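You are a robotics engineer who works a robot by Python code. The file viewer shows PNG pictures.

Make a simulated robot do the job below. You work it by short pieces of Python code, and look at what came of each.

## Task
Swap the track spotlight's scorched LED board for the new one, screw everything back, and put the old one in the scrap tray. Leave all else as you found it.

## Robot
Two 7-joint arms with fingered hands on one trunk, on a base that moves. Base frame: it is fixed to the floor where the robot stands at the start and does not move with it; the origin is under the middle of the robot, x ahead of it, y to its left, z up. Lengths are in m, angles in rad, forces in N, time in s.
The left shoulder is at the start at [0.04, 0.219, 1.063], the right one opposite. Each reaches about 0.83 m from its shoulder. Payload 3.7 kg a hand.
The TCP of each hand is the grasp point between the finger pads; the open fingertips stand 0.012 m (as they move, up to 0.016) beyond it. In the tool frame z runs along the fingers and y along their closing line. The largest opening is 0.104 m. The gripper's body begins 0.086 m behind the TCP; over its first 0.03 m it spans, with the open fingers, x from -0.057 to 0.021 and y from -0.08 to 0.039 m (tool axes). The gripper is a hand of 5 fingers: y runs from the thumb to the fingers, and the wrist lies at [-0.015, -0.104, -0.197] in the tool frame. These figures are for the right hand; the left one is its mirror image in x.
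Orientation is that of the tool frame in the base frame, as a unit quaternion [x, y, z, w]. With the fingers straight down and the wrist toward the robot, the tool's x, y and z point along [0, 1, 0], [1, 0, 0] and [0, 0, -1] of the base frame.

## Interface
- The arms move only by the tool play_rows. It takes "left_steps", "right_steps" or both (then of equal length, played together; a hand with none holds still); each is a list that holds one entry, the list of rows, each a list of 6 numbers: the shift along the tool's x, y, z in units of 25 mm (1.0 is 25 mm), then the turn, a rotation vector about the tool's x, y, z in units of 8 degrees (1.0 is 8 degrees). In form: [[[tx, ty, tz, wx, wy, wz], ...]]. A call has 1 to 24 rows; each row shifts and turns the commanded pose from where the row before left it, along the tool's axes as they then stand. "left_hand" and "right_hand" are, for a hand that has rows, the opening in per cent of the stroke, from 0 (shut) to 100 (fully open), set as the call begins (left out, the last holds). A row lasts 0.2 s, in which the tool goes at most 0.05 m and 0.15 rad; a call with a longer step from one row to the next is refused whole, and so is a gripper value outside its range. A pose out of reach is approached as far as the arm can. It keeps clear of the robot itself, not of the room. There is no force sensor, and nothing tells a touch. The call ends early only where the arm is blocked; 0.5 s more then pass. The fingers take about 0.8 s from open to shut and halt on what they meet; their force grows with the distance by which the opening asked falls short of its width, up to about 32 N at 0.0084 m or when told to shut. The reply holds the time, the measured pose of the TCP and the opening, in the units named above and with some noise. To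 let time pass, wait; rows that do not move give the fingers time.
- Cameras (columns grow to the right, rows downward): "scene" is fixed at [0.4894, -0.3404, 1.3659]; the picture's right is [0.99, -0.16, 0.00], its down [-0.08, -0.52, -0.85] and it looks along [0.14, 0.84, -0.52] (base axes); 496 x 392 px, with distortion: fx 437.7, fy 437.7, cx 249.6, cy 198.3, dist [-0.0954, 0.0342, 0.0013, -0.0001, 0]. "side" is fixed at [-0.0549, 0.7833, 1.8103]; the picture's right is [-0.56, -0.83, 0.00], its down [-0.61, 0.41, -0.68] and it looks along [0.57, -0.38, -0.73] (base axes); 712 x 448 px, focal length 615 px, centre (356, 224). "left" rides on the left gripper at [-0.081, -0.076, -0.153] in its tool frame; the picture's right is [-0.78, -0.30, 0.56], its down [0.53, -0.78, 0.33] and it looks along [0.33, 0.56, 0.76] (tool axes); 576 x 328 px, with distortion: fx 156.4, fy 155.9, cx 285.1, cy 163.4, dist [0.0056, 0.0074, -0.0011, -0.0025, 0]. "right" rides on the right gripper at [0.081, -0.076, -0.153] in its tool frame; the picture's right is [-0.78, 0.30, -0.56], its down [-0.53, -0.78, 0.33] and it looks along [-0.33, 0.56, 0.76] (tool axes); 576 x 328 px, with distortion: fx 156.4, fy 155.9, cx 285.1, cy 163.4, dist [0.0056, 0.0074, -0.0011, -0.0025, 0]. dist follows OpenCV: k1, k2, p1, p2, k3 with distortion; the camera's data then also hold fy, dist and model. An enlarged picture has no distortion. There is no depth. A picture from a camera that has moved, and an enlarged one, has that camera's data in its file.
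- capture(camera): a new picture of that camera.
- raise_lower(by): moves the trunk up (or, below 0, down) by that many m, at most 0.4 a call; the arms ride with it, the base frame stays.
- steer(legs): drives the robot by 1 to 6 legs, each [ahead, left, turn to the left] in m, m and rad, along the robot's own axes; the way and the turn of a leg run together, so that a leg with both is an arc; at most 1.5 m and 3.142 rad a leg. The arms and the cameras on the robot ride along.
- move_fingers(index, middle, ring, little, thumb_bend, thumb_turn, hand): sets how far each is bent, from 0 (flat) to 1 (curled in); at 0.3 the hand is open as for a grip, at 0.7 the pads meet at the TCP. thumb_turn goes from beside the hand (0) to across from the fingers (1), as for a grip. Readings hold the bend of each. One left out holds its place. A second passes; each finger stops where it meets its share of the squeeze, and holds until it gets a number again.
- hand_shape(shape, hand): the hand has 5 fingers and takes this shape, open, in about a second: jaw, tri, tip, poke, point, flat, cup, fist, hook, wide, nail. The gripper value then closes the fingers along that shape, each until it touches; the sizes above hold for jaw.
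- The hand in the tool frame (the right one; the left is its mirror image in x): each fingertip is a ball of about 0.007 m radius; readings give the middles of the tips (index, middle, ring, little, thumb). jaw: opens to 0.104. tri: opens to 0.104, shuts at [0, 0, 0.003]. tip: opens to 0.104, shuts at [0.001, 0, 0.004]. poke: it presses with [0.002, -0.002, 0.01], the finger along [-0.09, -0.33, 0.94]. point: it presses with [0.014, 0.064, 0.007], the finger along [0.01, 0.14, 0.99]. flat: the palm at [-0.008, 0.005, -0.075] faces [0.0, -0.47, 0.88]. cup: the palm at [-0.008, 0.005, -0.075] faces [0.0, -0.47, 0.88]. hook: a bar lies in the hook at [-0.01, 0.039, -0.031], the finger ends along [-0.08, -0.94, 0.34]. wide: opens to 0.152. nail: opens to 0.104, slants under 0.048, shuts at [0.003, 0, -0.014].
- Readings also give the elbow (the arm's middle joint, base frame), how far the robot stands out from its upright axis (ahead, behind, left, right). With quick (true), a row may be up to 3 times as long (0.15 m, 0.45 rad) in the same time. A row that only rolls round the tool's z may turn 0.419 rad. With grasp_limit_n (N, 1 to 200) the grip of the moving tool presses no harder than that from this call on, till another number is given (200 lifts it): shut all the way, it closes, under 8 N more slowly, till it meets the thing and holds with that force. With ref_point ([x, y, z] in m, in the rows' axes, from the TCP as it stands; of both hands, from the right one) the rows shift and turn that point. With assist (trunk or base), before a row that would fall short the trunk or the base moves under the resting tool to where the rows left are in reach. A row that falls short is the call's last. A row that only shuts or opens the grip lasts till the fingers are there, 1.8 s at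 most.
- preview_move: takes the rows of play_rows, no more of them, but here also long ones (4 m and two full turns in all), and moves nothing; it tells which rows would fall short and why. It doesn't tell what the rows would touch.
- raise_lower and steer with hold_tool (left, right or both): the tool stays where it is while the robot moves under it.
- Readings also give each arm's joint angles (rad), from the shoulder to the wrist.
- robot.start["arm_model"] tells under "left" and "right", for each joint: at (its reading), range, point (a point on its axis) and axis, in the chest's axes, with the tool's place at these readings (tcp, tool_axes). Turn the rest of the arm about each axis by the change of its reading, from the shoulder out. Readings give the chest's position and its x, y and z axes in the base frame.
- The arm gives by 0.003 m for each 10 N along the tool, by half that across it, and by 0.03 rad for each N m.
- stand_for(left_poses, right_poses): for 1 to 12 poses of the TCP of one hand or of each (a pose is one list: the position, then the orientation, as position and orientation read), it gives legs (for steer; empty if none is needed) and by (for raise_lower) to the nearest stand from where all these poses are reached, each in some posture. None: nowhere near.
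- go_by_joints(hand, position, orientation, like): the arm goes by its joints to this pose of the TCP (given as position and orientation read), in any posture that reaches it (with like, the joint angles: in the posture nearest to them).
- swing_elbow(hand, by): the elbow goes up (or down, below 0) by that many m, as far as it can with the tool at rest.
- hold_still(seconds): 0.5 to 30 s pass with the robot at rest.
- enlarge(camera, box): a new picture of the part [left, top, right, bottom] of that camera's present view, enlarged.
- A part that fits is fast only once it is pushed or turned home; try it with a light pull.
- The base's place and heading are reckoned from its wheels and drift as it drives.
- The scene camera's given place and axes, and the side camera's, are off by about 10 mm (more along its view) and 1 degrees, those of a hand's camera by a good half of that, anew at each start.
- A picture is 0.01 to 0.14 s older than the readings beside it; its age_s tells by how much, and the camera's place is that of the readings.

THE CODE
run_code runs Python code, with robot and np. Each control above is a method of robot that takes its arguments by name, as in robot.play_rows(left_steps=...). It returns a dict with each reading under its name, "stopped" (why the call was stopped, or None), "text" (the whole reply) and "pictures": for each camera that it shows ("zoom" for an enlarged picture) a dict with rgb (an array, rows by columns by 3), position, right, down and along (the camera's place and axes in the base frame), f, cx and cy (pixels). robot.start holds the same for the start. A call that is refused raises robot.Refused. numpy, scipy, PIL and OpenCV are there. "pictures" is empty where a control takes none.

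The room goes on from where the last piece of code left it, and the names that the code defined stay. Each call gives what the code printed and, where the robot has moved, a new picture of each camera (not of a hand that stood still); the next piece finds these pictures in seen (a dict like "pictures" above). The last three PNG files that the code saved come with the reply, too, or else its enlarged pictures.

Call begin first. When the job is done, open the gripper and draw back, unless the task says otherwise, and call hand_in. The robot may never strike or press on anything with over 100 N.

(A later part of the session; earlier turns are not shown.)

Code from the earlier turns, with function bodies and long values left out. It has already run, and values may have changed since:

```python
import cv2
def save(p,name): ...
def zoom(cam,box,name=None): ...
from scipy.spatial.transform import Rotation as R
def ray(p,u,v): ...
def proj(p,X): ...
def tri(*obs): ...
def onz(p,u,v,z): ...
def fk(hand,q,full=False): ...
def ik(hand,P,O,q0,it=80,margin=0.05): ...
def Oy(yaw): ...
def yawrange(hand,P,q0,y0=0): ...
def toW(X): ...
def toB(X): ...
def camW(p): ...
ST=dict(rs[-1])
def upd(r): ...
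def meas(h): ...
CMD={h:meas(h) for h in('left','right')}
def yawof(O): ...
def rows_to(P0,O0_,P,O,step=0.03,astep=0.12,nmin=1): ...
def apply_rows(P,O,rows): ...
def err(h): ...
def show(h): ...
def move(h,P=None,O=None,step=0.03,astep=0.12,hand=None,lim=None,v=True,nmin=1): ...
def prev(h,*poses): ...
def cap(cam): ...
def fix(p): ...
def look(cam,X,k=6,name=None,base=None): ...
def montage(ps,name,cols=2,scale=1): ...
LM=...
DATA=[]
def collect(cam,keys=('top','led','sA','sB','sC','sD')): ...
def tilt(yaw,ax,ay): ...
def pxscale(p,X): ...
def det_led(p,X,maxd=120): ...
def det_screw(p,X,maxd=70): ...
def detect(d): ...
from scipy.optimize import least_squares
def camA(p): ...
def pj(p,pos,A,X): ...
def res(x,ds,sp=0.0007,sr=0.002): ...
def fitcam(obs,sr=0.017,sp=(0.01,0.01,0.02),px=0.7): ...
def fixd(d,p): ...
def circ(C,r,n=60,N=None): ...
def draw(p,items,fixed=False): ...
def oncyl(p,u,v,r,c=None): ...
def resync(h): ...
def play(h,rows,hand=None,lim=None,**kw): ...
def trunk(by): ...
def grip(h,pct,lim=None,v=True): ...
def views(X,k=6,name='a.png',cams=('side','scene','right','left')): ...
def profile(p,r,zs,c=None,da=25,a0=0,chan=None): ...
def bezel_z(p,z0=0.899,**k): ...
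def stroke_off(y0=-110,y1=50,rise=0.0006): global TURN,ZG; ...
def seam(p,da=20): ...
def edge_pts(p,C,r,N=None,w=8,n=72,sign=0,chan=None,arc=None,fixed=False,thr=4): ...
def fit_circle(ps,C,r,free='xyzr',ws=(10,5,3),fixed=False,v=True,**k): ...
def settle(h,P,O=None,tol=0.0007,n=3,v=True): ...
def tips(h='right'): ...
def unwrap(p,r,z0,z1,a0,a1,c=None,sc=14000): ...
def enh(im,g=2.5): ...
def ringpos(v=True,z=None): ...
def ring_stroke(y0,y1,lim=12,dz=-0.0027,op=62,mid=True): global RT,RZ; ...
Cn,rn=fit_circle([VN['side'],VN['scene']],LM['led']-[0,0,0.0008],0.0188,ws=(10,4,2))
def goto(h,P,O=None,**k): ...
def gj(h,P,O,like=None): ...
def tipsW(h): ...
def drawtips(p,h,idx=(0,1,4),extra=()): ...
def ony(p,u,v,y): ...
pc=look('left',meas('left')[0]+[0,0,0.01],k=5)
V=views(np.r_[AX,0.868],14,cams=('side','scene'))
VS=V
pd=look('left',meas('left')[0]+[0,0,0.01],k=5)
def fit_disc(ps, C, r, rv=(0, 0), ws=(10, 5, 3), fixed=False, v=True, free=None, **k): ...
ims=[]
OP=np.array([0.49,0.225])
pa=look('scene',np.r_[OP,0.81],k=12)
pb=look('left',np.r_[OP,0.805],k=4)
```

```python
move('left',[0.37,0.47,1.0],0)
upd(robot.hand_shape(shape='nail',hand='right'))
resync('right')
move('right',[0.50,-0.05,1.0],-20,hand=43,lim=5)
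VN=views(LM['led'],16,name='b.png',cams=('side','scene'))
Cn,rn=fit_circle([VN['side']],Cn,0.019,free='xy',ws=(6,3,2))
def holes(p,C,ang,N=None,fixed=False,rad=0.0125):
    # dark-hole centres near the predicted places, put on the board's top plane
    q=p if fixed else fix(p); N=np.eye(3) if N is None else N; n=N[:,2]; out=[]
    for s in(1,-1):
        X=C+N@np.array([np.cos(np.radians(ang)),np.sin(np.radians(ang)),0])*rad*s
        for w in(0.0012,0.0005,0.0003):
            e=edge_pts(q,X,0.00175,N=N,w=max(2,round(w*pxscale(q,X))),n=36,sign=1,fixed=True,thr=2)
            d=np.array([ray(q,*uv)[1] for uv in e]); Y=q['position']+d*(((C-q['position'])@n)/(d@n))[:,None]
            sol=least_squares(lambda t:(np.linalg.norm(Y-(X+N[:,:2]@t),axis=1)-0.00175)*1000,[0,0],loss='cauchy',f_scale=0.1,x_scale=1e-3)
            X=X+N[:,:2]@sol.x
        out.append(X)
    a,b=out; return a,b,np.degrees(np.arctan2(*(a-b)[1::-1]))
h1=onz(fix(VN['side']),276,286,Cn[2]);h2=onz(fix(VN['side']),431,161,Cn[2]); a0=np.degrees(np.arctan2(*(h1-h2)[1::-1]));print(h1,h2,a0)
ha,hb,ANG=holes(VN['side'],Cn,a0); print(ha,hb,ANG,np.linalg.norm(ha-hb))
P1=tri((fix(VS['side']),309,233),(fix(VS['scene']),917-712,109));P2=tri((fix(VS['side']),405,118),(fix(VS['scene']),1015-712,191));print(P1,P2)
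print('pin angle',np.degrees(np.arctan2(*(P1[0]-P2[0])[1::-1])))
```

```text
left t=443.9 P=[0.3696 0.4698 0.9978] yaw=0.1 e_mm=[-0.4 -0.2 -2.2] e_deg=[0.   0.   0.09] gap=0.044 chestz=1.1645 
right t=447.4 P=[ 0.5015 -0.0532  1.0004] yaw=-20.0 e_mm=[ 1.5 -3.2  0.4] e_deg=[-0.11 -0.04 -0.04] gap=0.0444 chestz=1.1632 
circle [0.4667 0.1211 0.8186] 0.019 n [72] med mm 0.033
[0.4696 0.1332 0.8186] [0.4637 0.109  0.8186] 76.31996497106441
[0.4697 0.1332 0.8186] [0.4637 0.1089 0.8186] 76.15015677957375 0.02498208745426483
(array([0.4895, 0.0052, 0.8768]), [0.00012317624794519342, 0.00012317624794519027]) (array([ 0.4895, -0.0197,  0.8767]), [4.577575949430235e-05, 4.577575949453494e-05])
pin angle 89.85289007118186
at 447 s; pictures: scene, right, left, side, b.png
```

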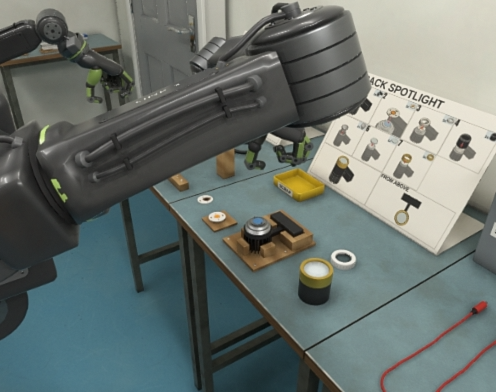

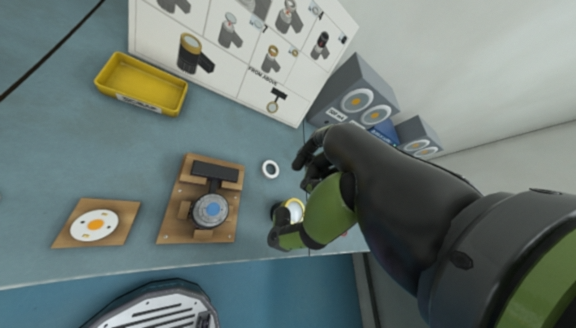

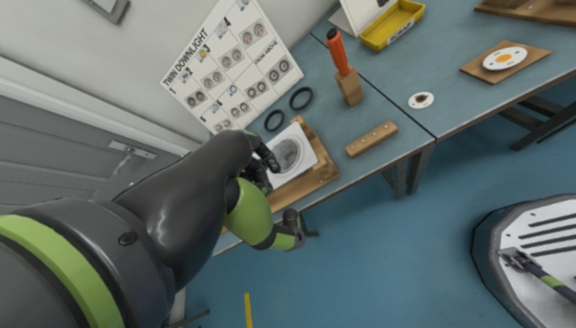

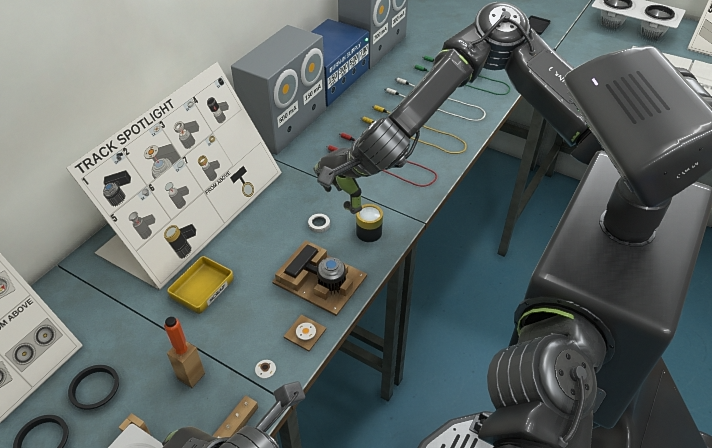

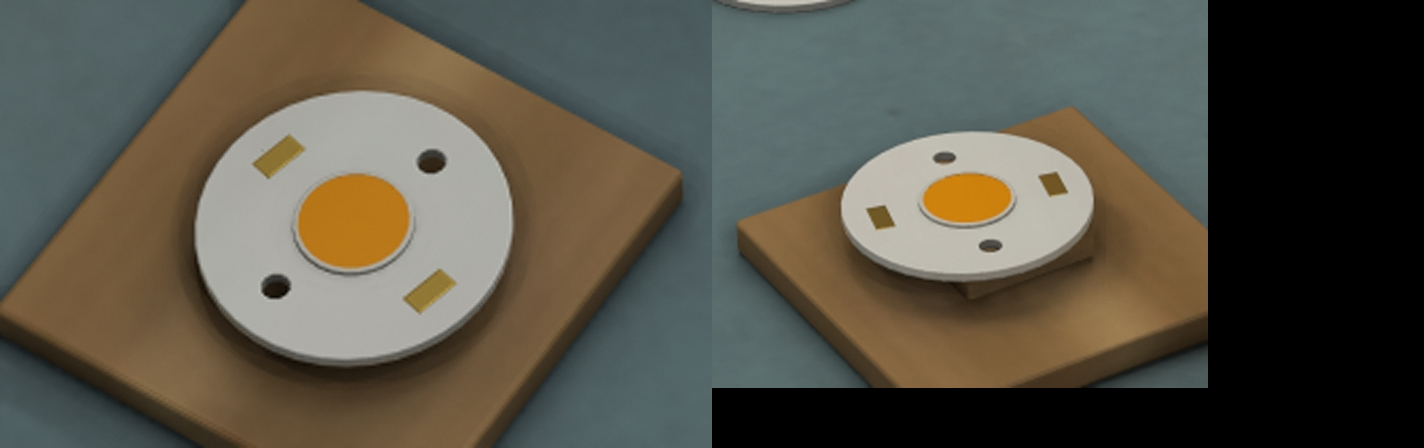

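```python
YG=-13.7; OG=Oy(YG)
PN=np.r_[Cn[:2],0.806]-OG@np.array([0.002,-0.0003,0])
r=prev('right',(PN+[0,0,0.15],YG),(PN,YG))
def intool(p,h='right'):
    # camera with exact nominal mount, in the tool frame
    q=dict(p); m=MOUNT[h]; q['position']=m[0].copy(); q['right'],q['down'],q['along']=m[1].T; return fix(q)
MOUNT={}
for h in('right','left'):
    ds=[d for d in DATA if d['cam']==h]
    pos=np.mean([d['meas'][1].T@(d['base']['position']-d['meas'][0]) for d in ds],0); A=R.from_matrix([d['meas'][1].T@camA(d['base']) for d in ds]).mean().as_matrix()
    MOUNT[h]=(pos,A); print(h,pos,A.T)
if 'every row' in r['text']:
    resync('right'); move('right',PN+[0,0,0.14],YG)
    move('right',PN+[0,0,0.03],YG,step=0.015)
    move('right',PN+[0,0,0.012],YG,step=0.005)
    print(ST['right_fingertips'])
    V=views(Cn+[0,0,0.005],9,cams=('side','scene','right'))
```

```text
2 every row is in reach
right fingertips at the last pose, as now bent (base frame): [[0.573, 0.493, 0.82], [0.543, 0.476, 0.853], [0.543, 0.46, 0.861], [0.544, 0.449, 0.867], [0.515, 0.481, 0.821]]
right [ 0.081  -0.0773 -0.1537] [[-0.7759  0.2961 -0.5571]
 [-0.5351 -0.7765  0.3326]
 [-0.3341  0.5562  0.7609]]
left [-0.0815 -0.0768 -0.1523] [[-0.7765 -0.2936  0.5576]
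 [ 0.5342 -0.7761  0.3353]
 [ 0.3343  0.5582  0.7594]]
right t=449.4 P=[0.4619 0.118  0.9459] yaw=-13.4 e_mm=[-4.5 -1.1 -0.1] e_deg=[-0.26  0.    0.33] gap=0.0444 chestz=1.1593 
right t=451.5 P=[0.4644 0.1187 0.8358] yaw=-13.4 e_mm=[-2.1 -0.4 -0.2] e_deg=[-0.15  0.05  0.33] gap=0.0444 chestz=1.1601 
right t=452.5 P=[0.4648 0.1189 0.8177] yaw=-13.4 e_mm=[-1.7 -0.1 -0.3] e_deg=[-0.15  0.05  0.33] gap=0.0444 chestz=1.1601 
[[0.0004, 0.0284, -0.0144], [-0.0083, -0.0044, -0.0466], [-0.0251, -0.0073, -0.0556], [-0.0355, -0.0083, -0.061], [0.0004, -0.0301, -0.0153]]
at 453 s; pictures: scene, right, side, a.png
```

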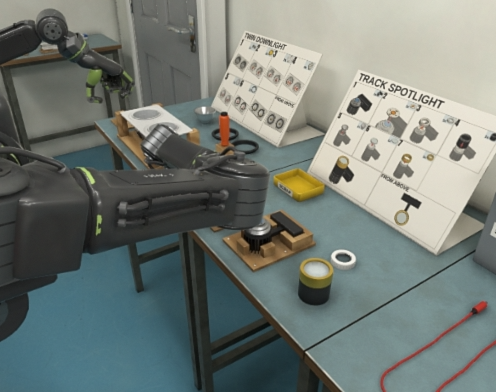

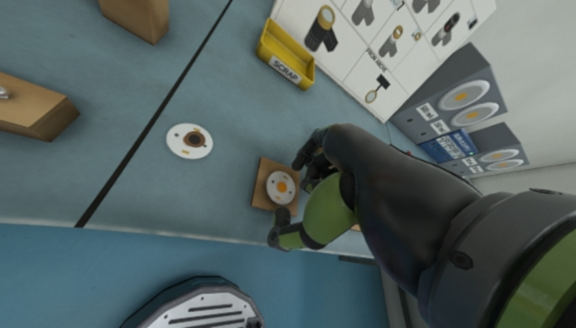

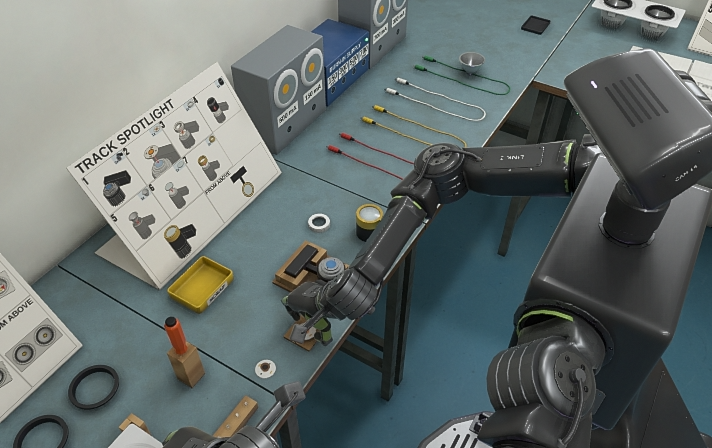

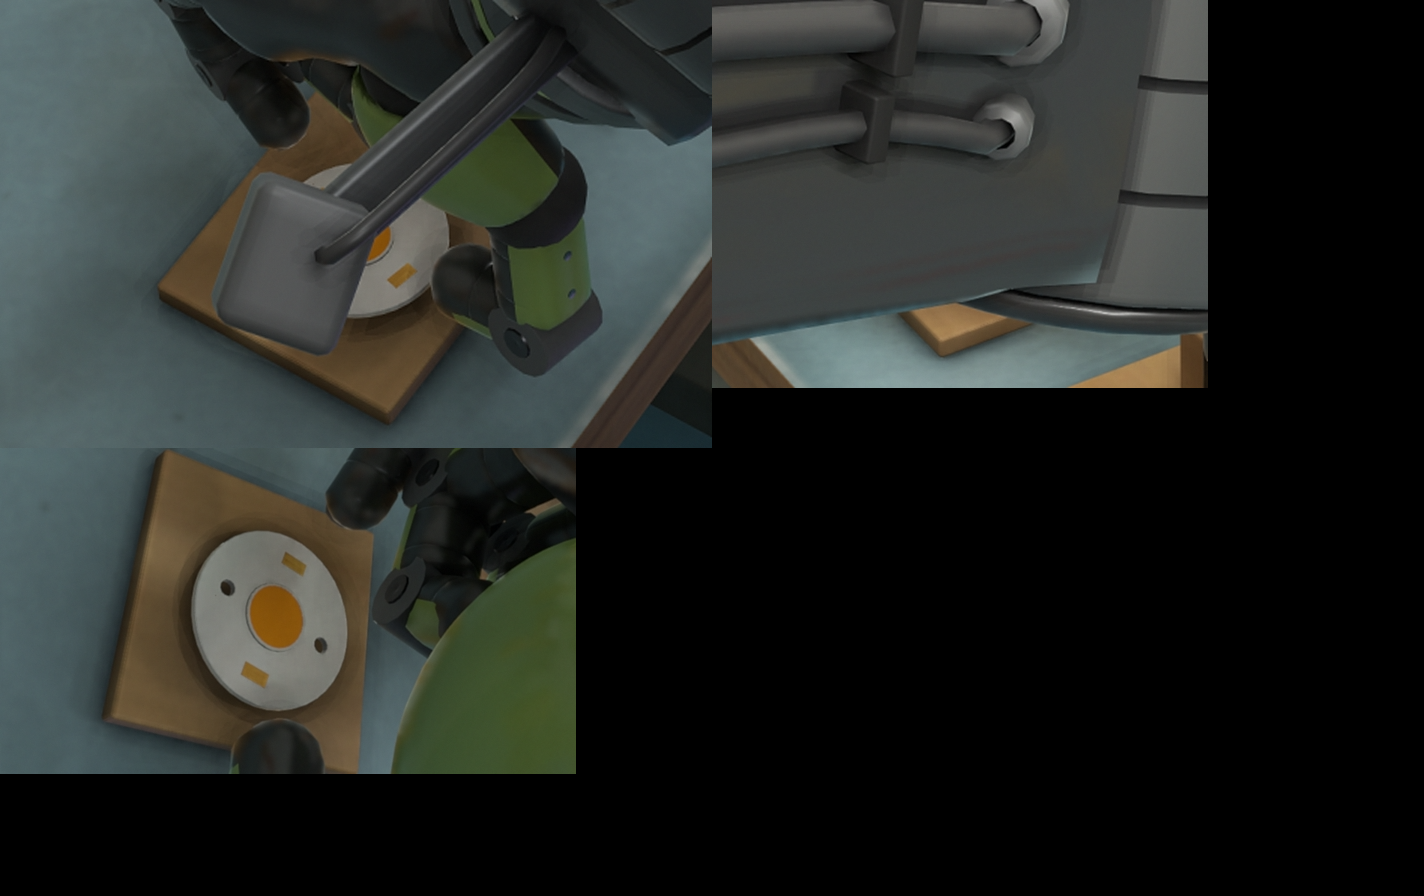

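```python
print('elbow',toW(ST['right_elbow']))
def board_in_tool(h='right',k=5.5,X=None):
    X=Cn if X is None else X
    p=look(h,X,k=k); q=intool(p,h); uv=det_led(p,X); o,d=ray(q,*uv)
    zt=meas(h)[0][2]-(X[2]+0.0006); T=o+d*(zt-o[2])/d[2]; return T,p
T,p=board_in_tool(); print('board in tool',T)
want=np.array([0.002,-0.0003])
Pc=CMD['right'][0]+OG@np.r_[T[:2]-want,0]; Pc[2]=0.8065
move('right',Pc,YG,step=0.004)
T,p=board_in_tool(); print('board in tool',T); save(p,'a.png')
```

```text
elbow [ 0.3393 -0.1636  1.0619]
board in tool [ 0.002  -0.0003 -0.0015]
right t=453.5 P=[0.4637 0.1172 0.8062] yaw=-13.4 e_mm=[-2.9 -1.9 -0.3] e_deg=[-0.15  0.05  0.33] gap=0.0444 chestz=1.1601 
Traceback (most recent call last):
  File "code60", line 11, in <module>
    T,p=board_in_tool(); print('board in tool',T); save(p,'a.png')
        ~~~~~~~~~~~~~^^
  File "code60", line 5, in board_in_tool
    p=look(h,X,k=k); q=intool(p,h); uv=det_led(p,X); o,d=ray(q,*uv)
                                                         ~~~^^^^^^^
TypeError: Value after * must be an iterable, not NoneType
at 454 s; pictures: scene, right, side, 783_zoom.png, 786_zoom.png
```

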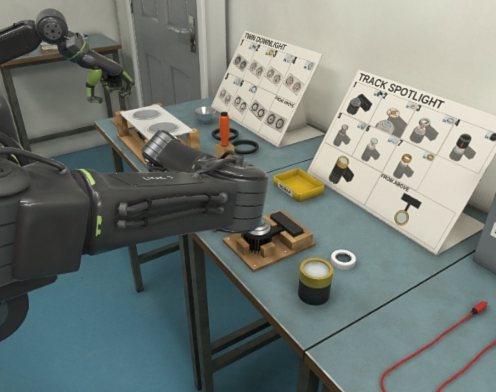

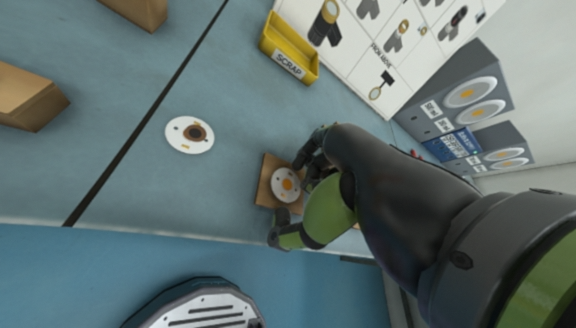

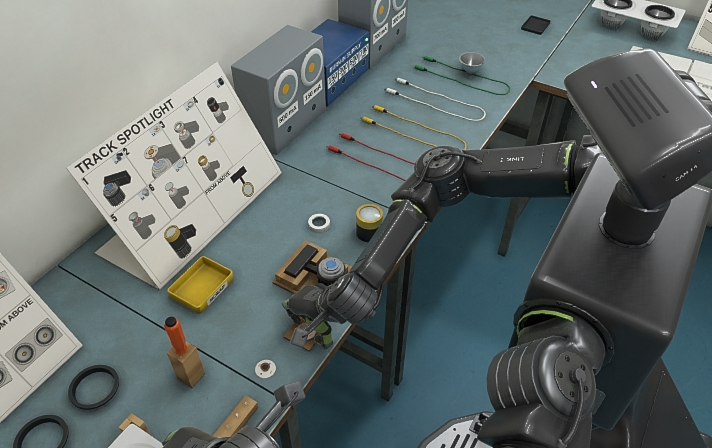

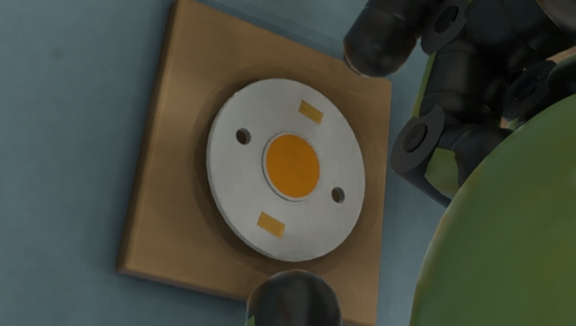

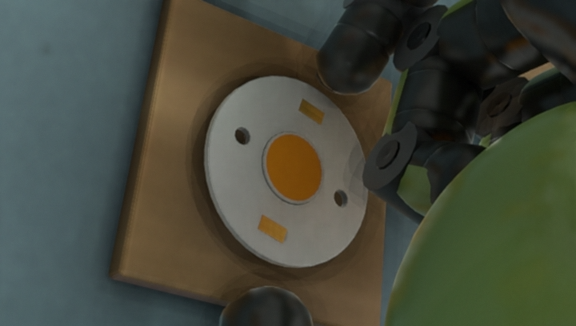

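```python
def det_led(p,X,maxd=150):
    im=np.asarray(p['rgb']).astype(np.float32); im=cv2.GaussianBlur(im,(0,0),0.8)
    sat=(im[...,0]-im[...,2])/(im[...,0]+im[...,2]+4)
    m=((sat>0.6)&(im[...,0]>50)&(im[...,1]<0.75*im[...,0])).astype(np.uint8)
    m=cv2.morphologyEx(m,cv2.MORPH_OPEN,np.ones((3,3)))
    n,lab,st,ce=cv2.connectedComponentsWithStats(m); uv=proj(fix(p),X)[0]; s=pxscale(p,X); A=np.pi*(0.0068*s)**2
    c=[(np.linalg.norm(ce[i]-uv),i) for i in range(1,n) if 0.3*A<st[i,4]<2*A]
    if not c or min(c)[0]>maxd: return None
    return ce[min(c)[1]]
for i in range(4):
    T,p=board_in_tool(); print('board in tool',T)
    e=T[:2]-want
    if np.abs(e).max()<0.0005: break
    move('right',CMD['right'][0]+OG@np.r_[e*0.7,0],YG)
pl=look('left',Cn,k=8)
montage([drawtips(p,'right',(0,4)),pl],'a.png',scale=1.3)
```

```text
board in tool [ 0.0035  0.0018 -0.013 ]
right t=454.0 P=[0.4662 0.1189 0.8064] yaw=-13.4 e_mm=[-2.  -0.8 -0.1] e_deg=[-0.15  0.05  0.33] gap=0.0444 chestz=1.1601 
board in tool [ 0.0018  0.0006 -0.0128]
right t=454.5 P=[0.4661 0.1196 0.8064] yaw=-13.4 e_mm=[-2.7  0.2 -0.1] e_deg=[-0.15  0.05  0.33] gap=0.0444 chestz=1.1601 
board in tool [ 0.0018  0.0001 -0.0128]
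at 455 s; pictures: scene, side, a.png
```

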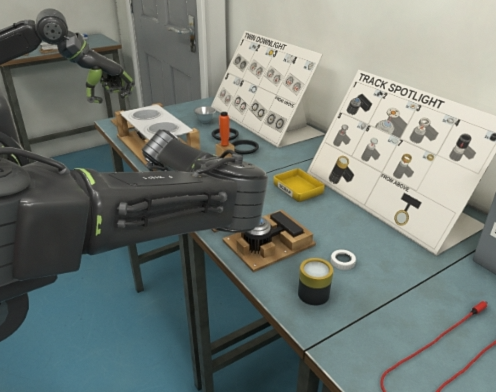

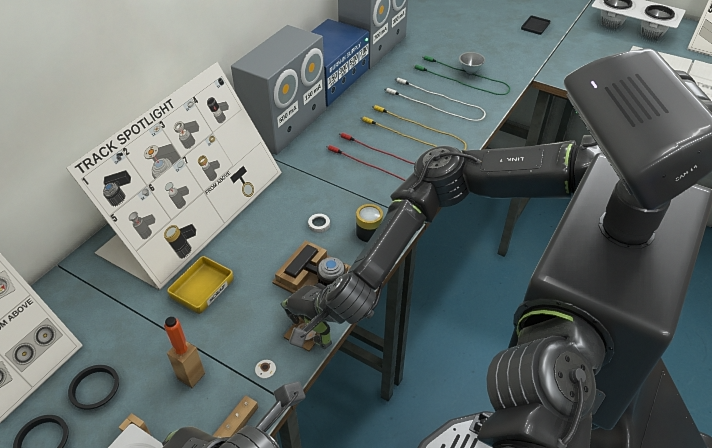

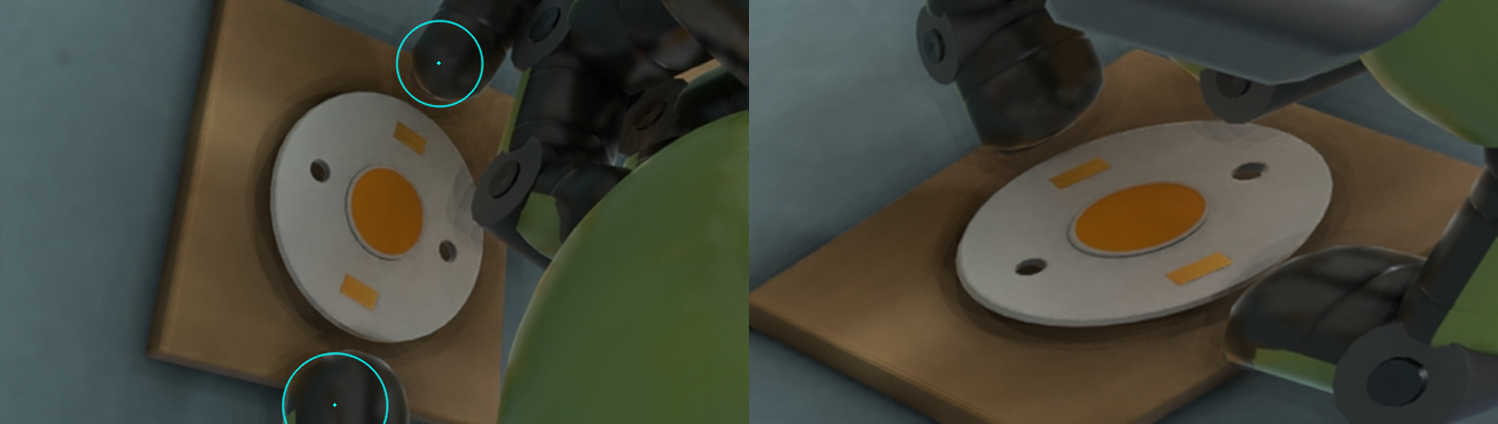

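```python
grip('right',0,lim=5); upd(robot.hold_still(seconds=0.8)); show('right'); print(tipsW('right')[[0,4]])
pa=look('right',Cn,k=5.5); pb=look('left',Cn,k=8)
move('right',CMD['right'][0]+[0,0,0.008],step=0.002)
pc=look('right',Cn+[0,0,0.008],k=5.5); pd=look('left',Cn+[0,0,0.008],k=8)
montage([pa,pb,pc,pd],'a.png',scale=1.3)
```

```text
right t=455.8 P=[0.4664 0.1196 0.8068] yaw=-13.4 e_mm=[-2.3  0.2  0.3] e_deg=[-0.26  0.    0.33] gap=0.0315 chestz=1.1601 
   tips [[0.0024, 0.0227, -0.0138], [-0.0096, -0.0039, -0.0519], [0.002, -0.0257, -0.0137]] [0.7, 0.96, 0.98, 0.99, 0.49, 1.0]
right t=456.6 P=[0.4662 0.1187 0.8061] yaw=-13.4 e_mm=[-2.6 -0.7 -0.4] e_deg=[-0.26  0.    0.33] gap=0.0306 chestz=1.1601 
[[0.4888 0.1159 0.8199]
 [0.4414 0.127  0.8209]]
right t=457.9 P=[0.4647 0.1183 0.8137] yaw=-13.4 e_mm=[-4.  -1.1 -0.8] e_deg=[-0.15  0.05  0.33] gap=0.03 chestz=1.1601
at 458 s; pictures: scene, right, side, a.png
```

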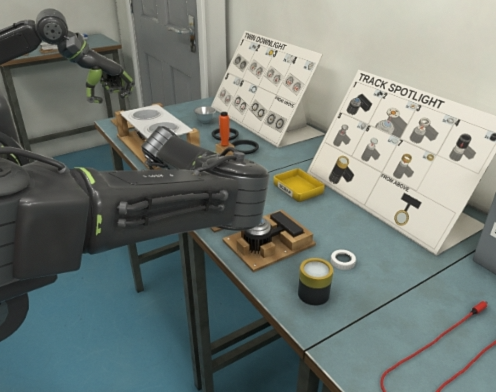

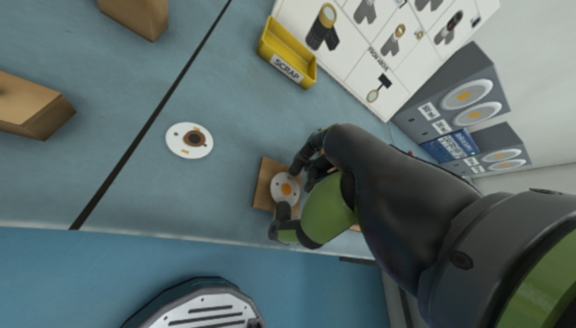

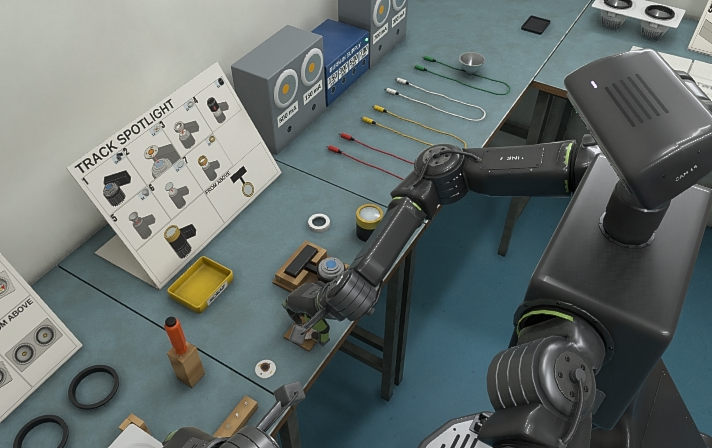

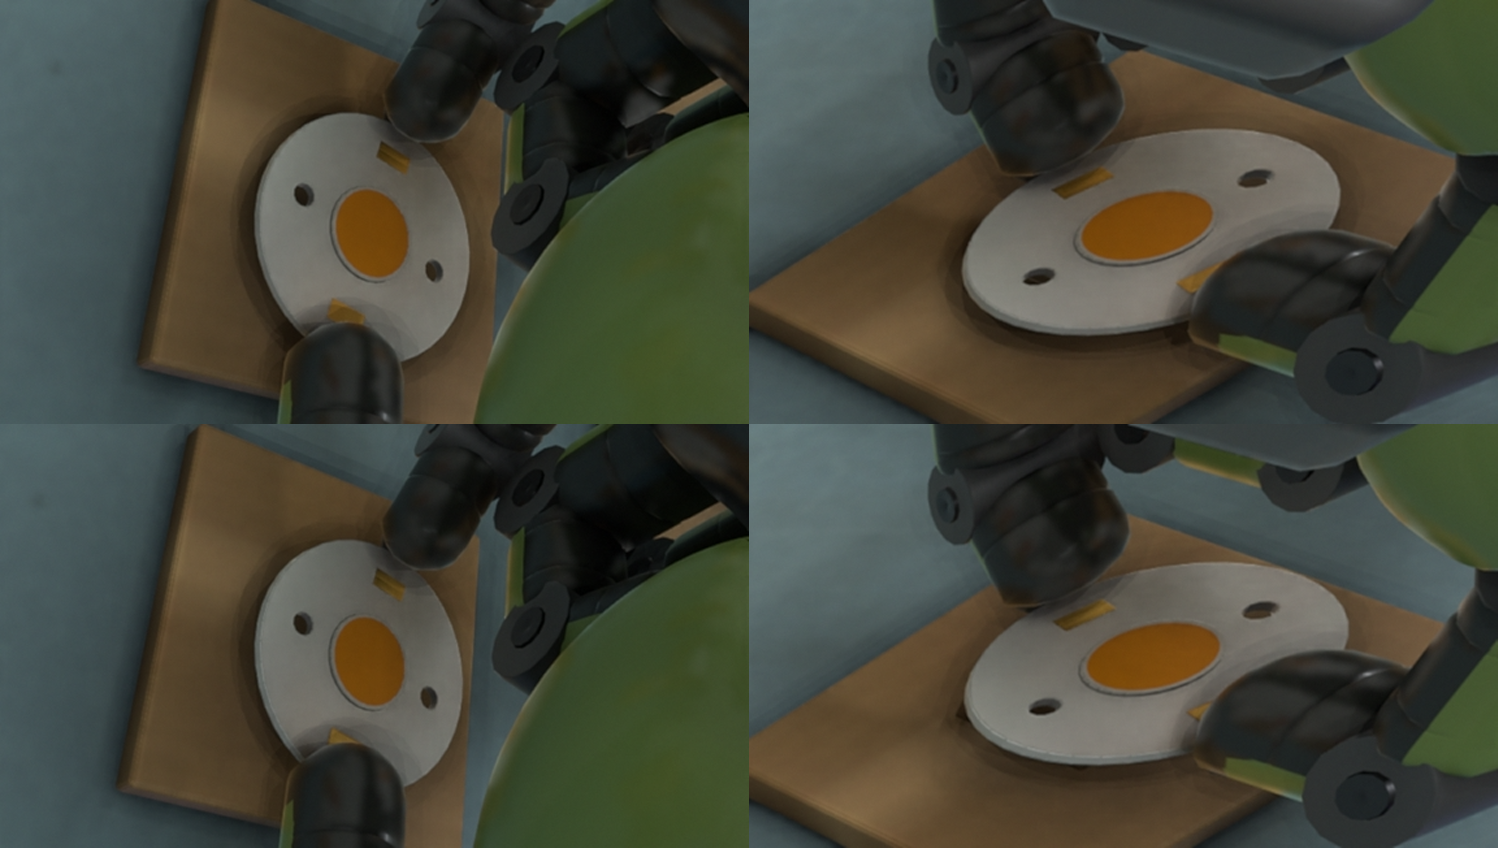

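```python
PINS=(P1[0],P2[0]); AX=((P1[0]+P2[0])/2)[:2]
move('right',CMD['right'][0]*[1,1,0]+[0,0,0.90],step=0.012)
Ph=np.r_[AX+[0.003,-0.003],0.90]
move('right',Ph,0,step=0.015,astep=0.05)
move('right',Ph-[0,0,0.02],0,step=0.006)
V=views(np.r_[AX,0.885],9)
```

```text
right t=459.9 P=[0.4659 0.119  0.9   ] yaw=-13.4 e_mm=[-2.9 -0.5 -0. ] e_deg=[-0.26  0.    0.33] gap=0.03 chestz=1.1626 
right t=462.2 P=[ 0.4906 -0.01    0.8991] yaw=-0.1 e_mm=[-1.9  0.2 -0.9] e_deg=[-0.09  0.35 -0.07] gap=0.03 chestz=1.1608 
right t=463.4 P=[ 0.4905 -0.0103  0.8794] yaw=-0.1 e_mm=[-2.  -0.1 -0.6] e_deg=[-0.03  0.25 -0.07] gap=0.0301 chestz=1.1608
at 463 s; pictures: scene, right, side, a.png
```

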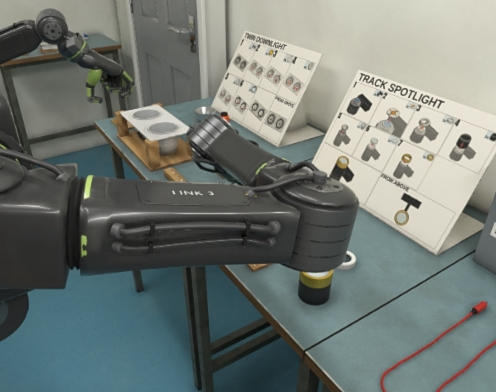

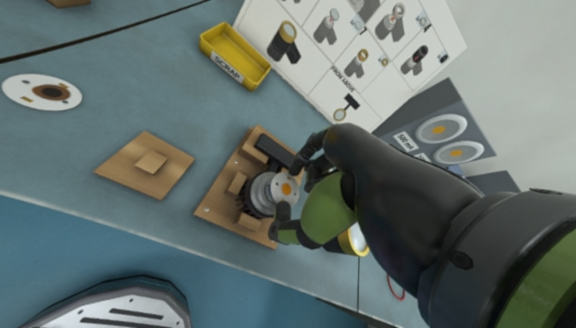

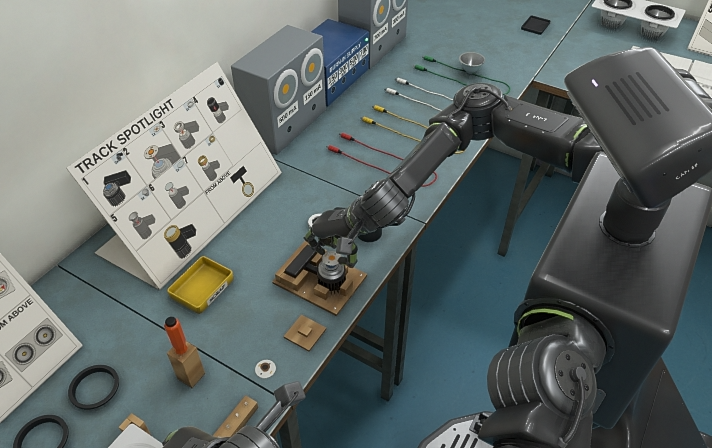

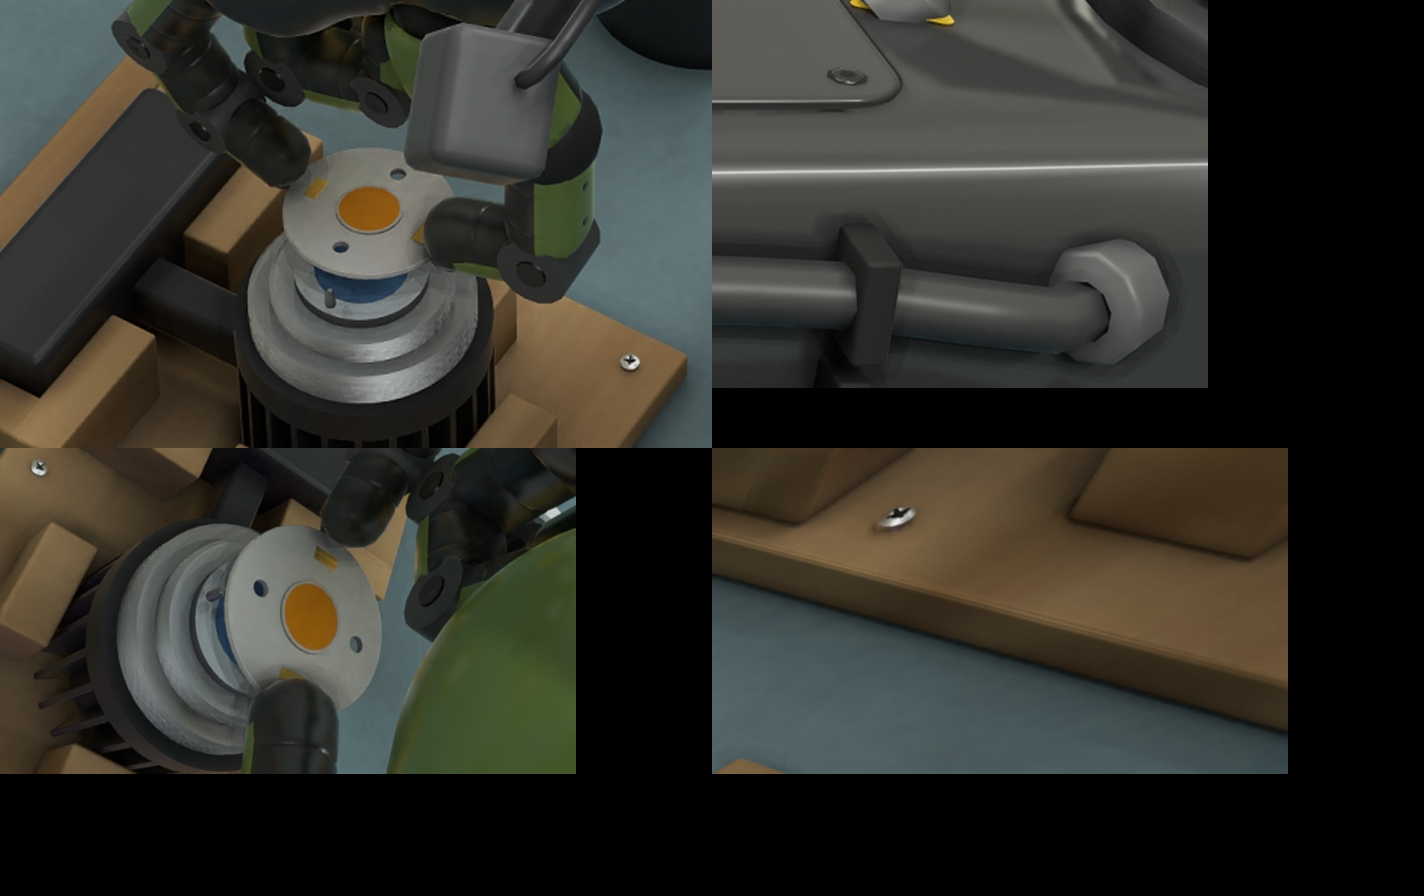

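```python
print(toW(ST['right_elbow']))
upd(robot.swing_elbow(hand='right',by=0.17)); show('right'); print(toW(ST['right_elbow']),ST['right_joint angles'])
V=views(np.r_[AX,0.885],12,cams=('side','scene','right'))
```

```text
[ 0.341  -0.3166  1.104 ]
right t=465.0 P=[ 0.491  -0.0102  0.8798] yaw=0.0 e_mm=[-1.5  0.  -0.2] e_deg=[0.19 0.12 0.02] gap=0.0291 chestz=1.1627 
[ 0.3424 -0.2417  1.2748] [1.97, 0.112, -2.328, 1.838, -2.117, 0.925, -1.126]
at 465 s; pictures: scene, side, a.png
```

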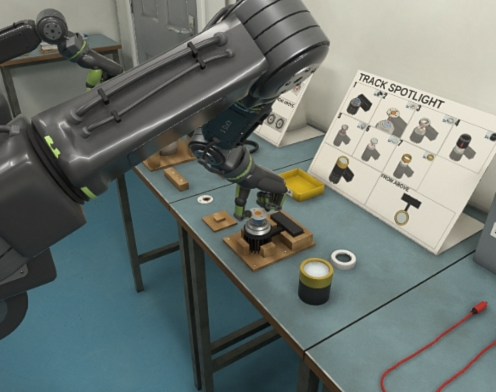

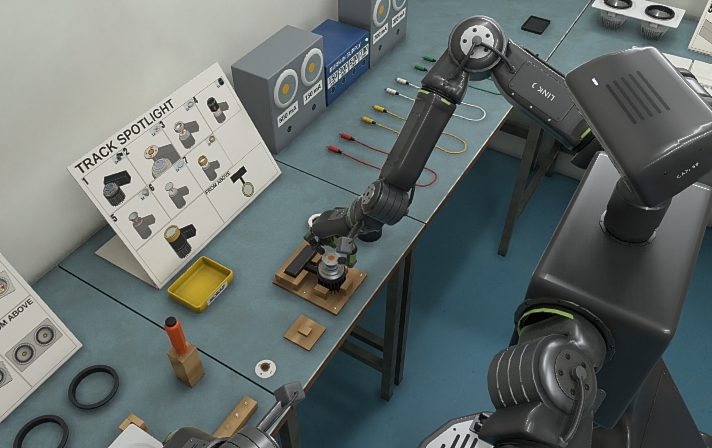

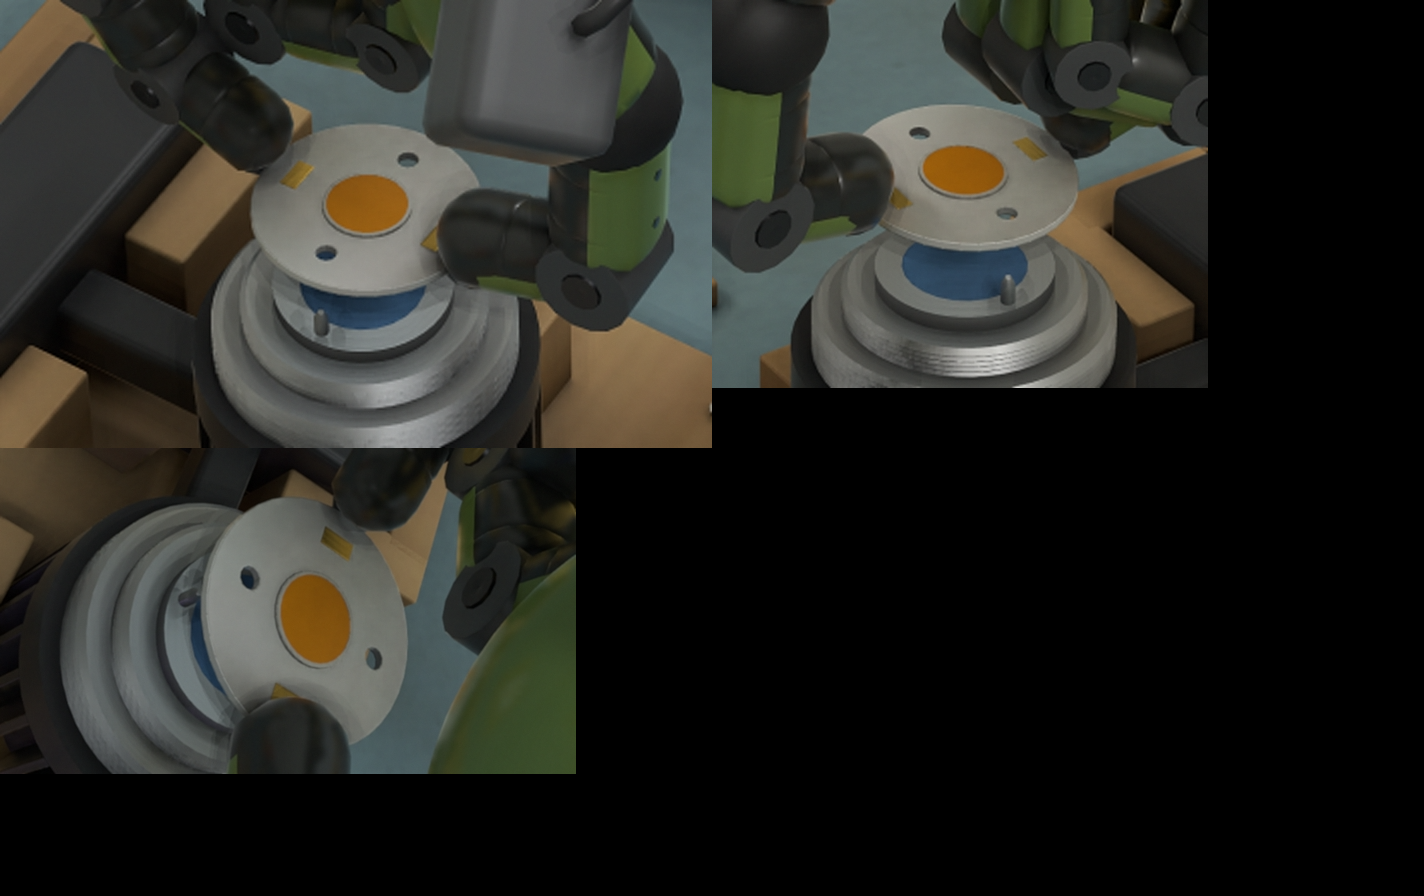

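```python
def blob(p,uv,rad_px):
    im=cv2.GaussianBlur(np.asarray(p['rgb']).astype(np.float32),(0,0),0.6); uv=np.array(uv,float)
    for it in range(3):
        yy,xx=np.mgrid[:im.shape[0],:im.shape[1]]; rr=np.hypot(xx-uv[0],yy-uv[1])
        bg=np.median(im[(rr>1.4*rad_px)&(rr<1.9*rad_px)],0); dd=np.linalg.norm(im-bg,axis=2)/np.linalg.norm(bg)
        m=((dd>0.11)&(rr<(1.9 if it==0 else 1.5)*rad_px)).astype(np.uint8)
        cs,_=cv2.findContours(m,cv2.RETR_EXTERNAL,cv2.CHAIN_APPROX_NONE); c=max(cs,key=cv2.contourArea); h=cv2.convexHull(c); M=cv2.moments(h)
        uv=np.array([M['m10']/M['m00'],M['m01']/M['m00']])
    return uv
def boardpose(pred,k=14,cams=('side','scene'),v=True,name='a.png'):
    # pred: predicted LED centre, and hole offsets from the last call
    global HOFF
    ps=[look(c,pred,k=k) for c in cams]; L=[det_led(p,pred) for p in ps]
    C,e=tri(*[(fix(p),*uv) for p,uv in zip(ps,L)]); H=[];ims=[np.asarray(p['rgb']).astype(np.uint8).copy() for p in ps];es=[e[0]]
    for off in HOFF:
        uvs=[blob(p,proj(fix(p),C+off)[0],0.00175*pxscale(p,C)) for p in ps]
        X,e=tri(*[(fix(p),*uv) for p,uv in zip(ps,uvs)]); H.append(X); es.append(e[0])
        for im,uv in zip(ims,uvs): cv2.circle(im,(int(uv[0]*8),int(uv[1]*8)),8,(255,0,0),-1,shift=3)
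    HOFF=[h-C for h in H]; d=H[0]-H[1]
    if v: print('LED',C.round(5),'holes',H[0].round(5),H[1].round(5),'len',np.linalg.norm(d).round(5),'ang',np.degrees(np.arctan2(d[1],d[0])).round(2),'roll',np.degrees(np.arcsin(d[2]/np.linalg.norm(d))).round(2),'res',(np.array(es)*1000).round(2))
    if v: print('   hole-pin mm',((H[0]-PINS[0])*1000).round(2),((H[1]-PINS[1])*1000).round(2))
    montage(ims,name,scale=1.2); return C,H,ps
sd,sc=fix(V['side']),fix(V['scene'])
Ha=tri((sd,326,253),(sc,919-712,132))[0];Hb=tri((sd,408,160),(sc,1007-712,213))[0];Lc=tri((sd,366,204),(sc,963-712,170))[0]
print('pads',tri((sd,297,176),(sc,1031-712,148)))
HOFF=[Ha-Lc,Hb-Lc]
BC,H,ps=boardpose(Lc)
Cd,rv=fit_disc(ps,BC-[0,0,0.0005],0.019,rv=(0.1,0),ws=(8,4,2))
```

```text
pads (array([ 0.5021, -0.0075,  0.8904]), [0.00010797243822041986, 0.00010797243822018417])
LED [ 0.4886 -0.0077  0.8912] holes [0.4884 0.0048 0.8917] [ 0.4887 -0.0202  0.8897] len 0.0251 ang 90.52 roll 4.51 res [0.09 0.06 0.08]
   hole-pin mm [-1.11 -0.43 14.87] [-0.82 -0.49 13.  ]
disc [ 0.4886 -0.0076  0.8907] tilt [4.1 0.8] n [52, 53] med 0.053
at 465 s; pictures: a.png
```

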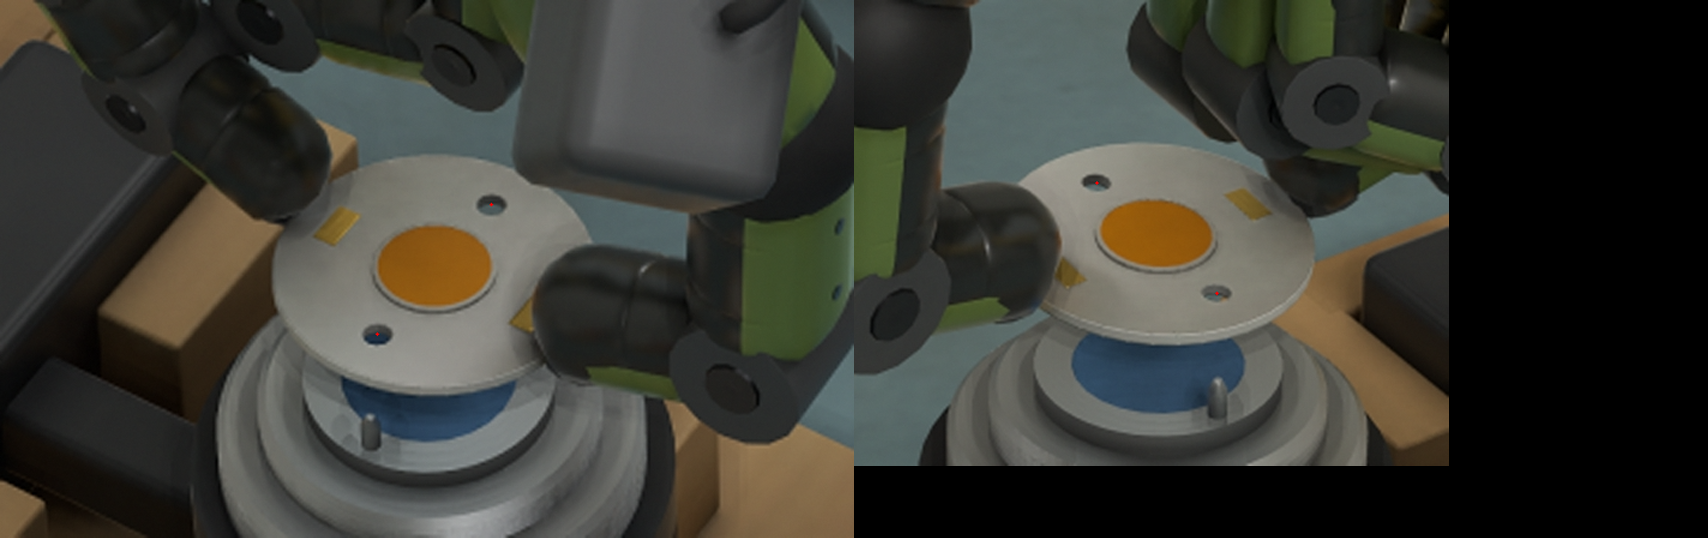

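```python
def nudge(h,piv,d,rv_deg=(0,0,0),step=0.003):
    P,O=CMD[h]; E=R.from_rotvec(np.radians(rv_deg)).as_matrix(); Pm=meas(h)[0]
    move(h,P+(E@(Pm-piv)-(Pm-piv))+np.array(d),E@O,step=step,astep=0.03)
    return E
E=nudge('right',BC,[0.00095,0.00045,-0.009],(-4.3,-0.5,-0.6)); HOFF=[E@o for o in HOFF]
BC,H,ps=boardpose(BC+[0.001,0.0005,-0.009])
```

```text
right t=466.1 P=[ 0.4913 -0.0119  0.8703] yaw=-0.6 e_mm=[-2.2 -1.3 -0.9] e_deg=[ 0.26  0.23 -0.05] gap=0.0288 chestz=1.162 
LED [ 0.4895 -0.0073  0.8804] holes [0.4883 0.0045 0.8803] [ 0.4909 -0.0189  0.8792] len 0.02358 ang 96.53 roll 2.54 res [0.55 0.   1.02]
   hole-pin mm [-1.3  -0.72  3.52] [1.45 0.83 2.57]
at 466 s; pictures: scene, right, side, a.png
```

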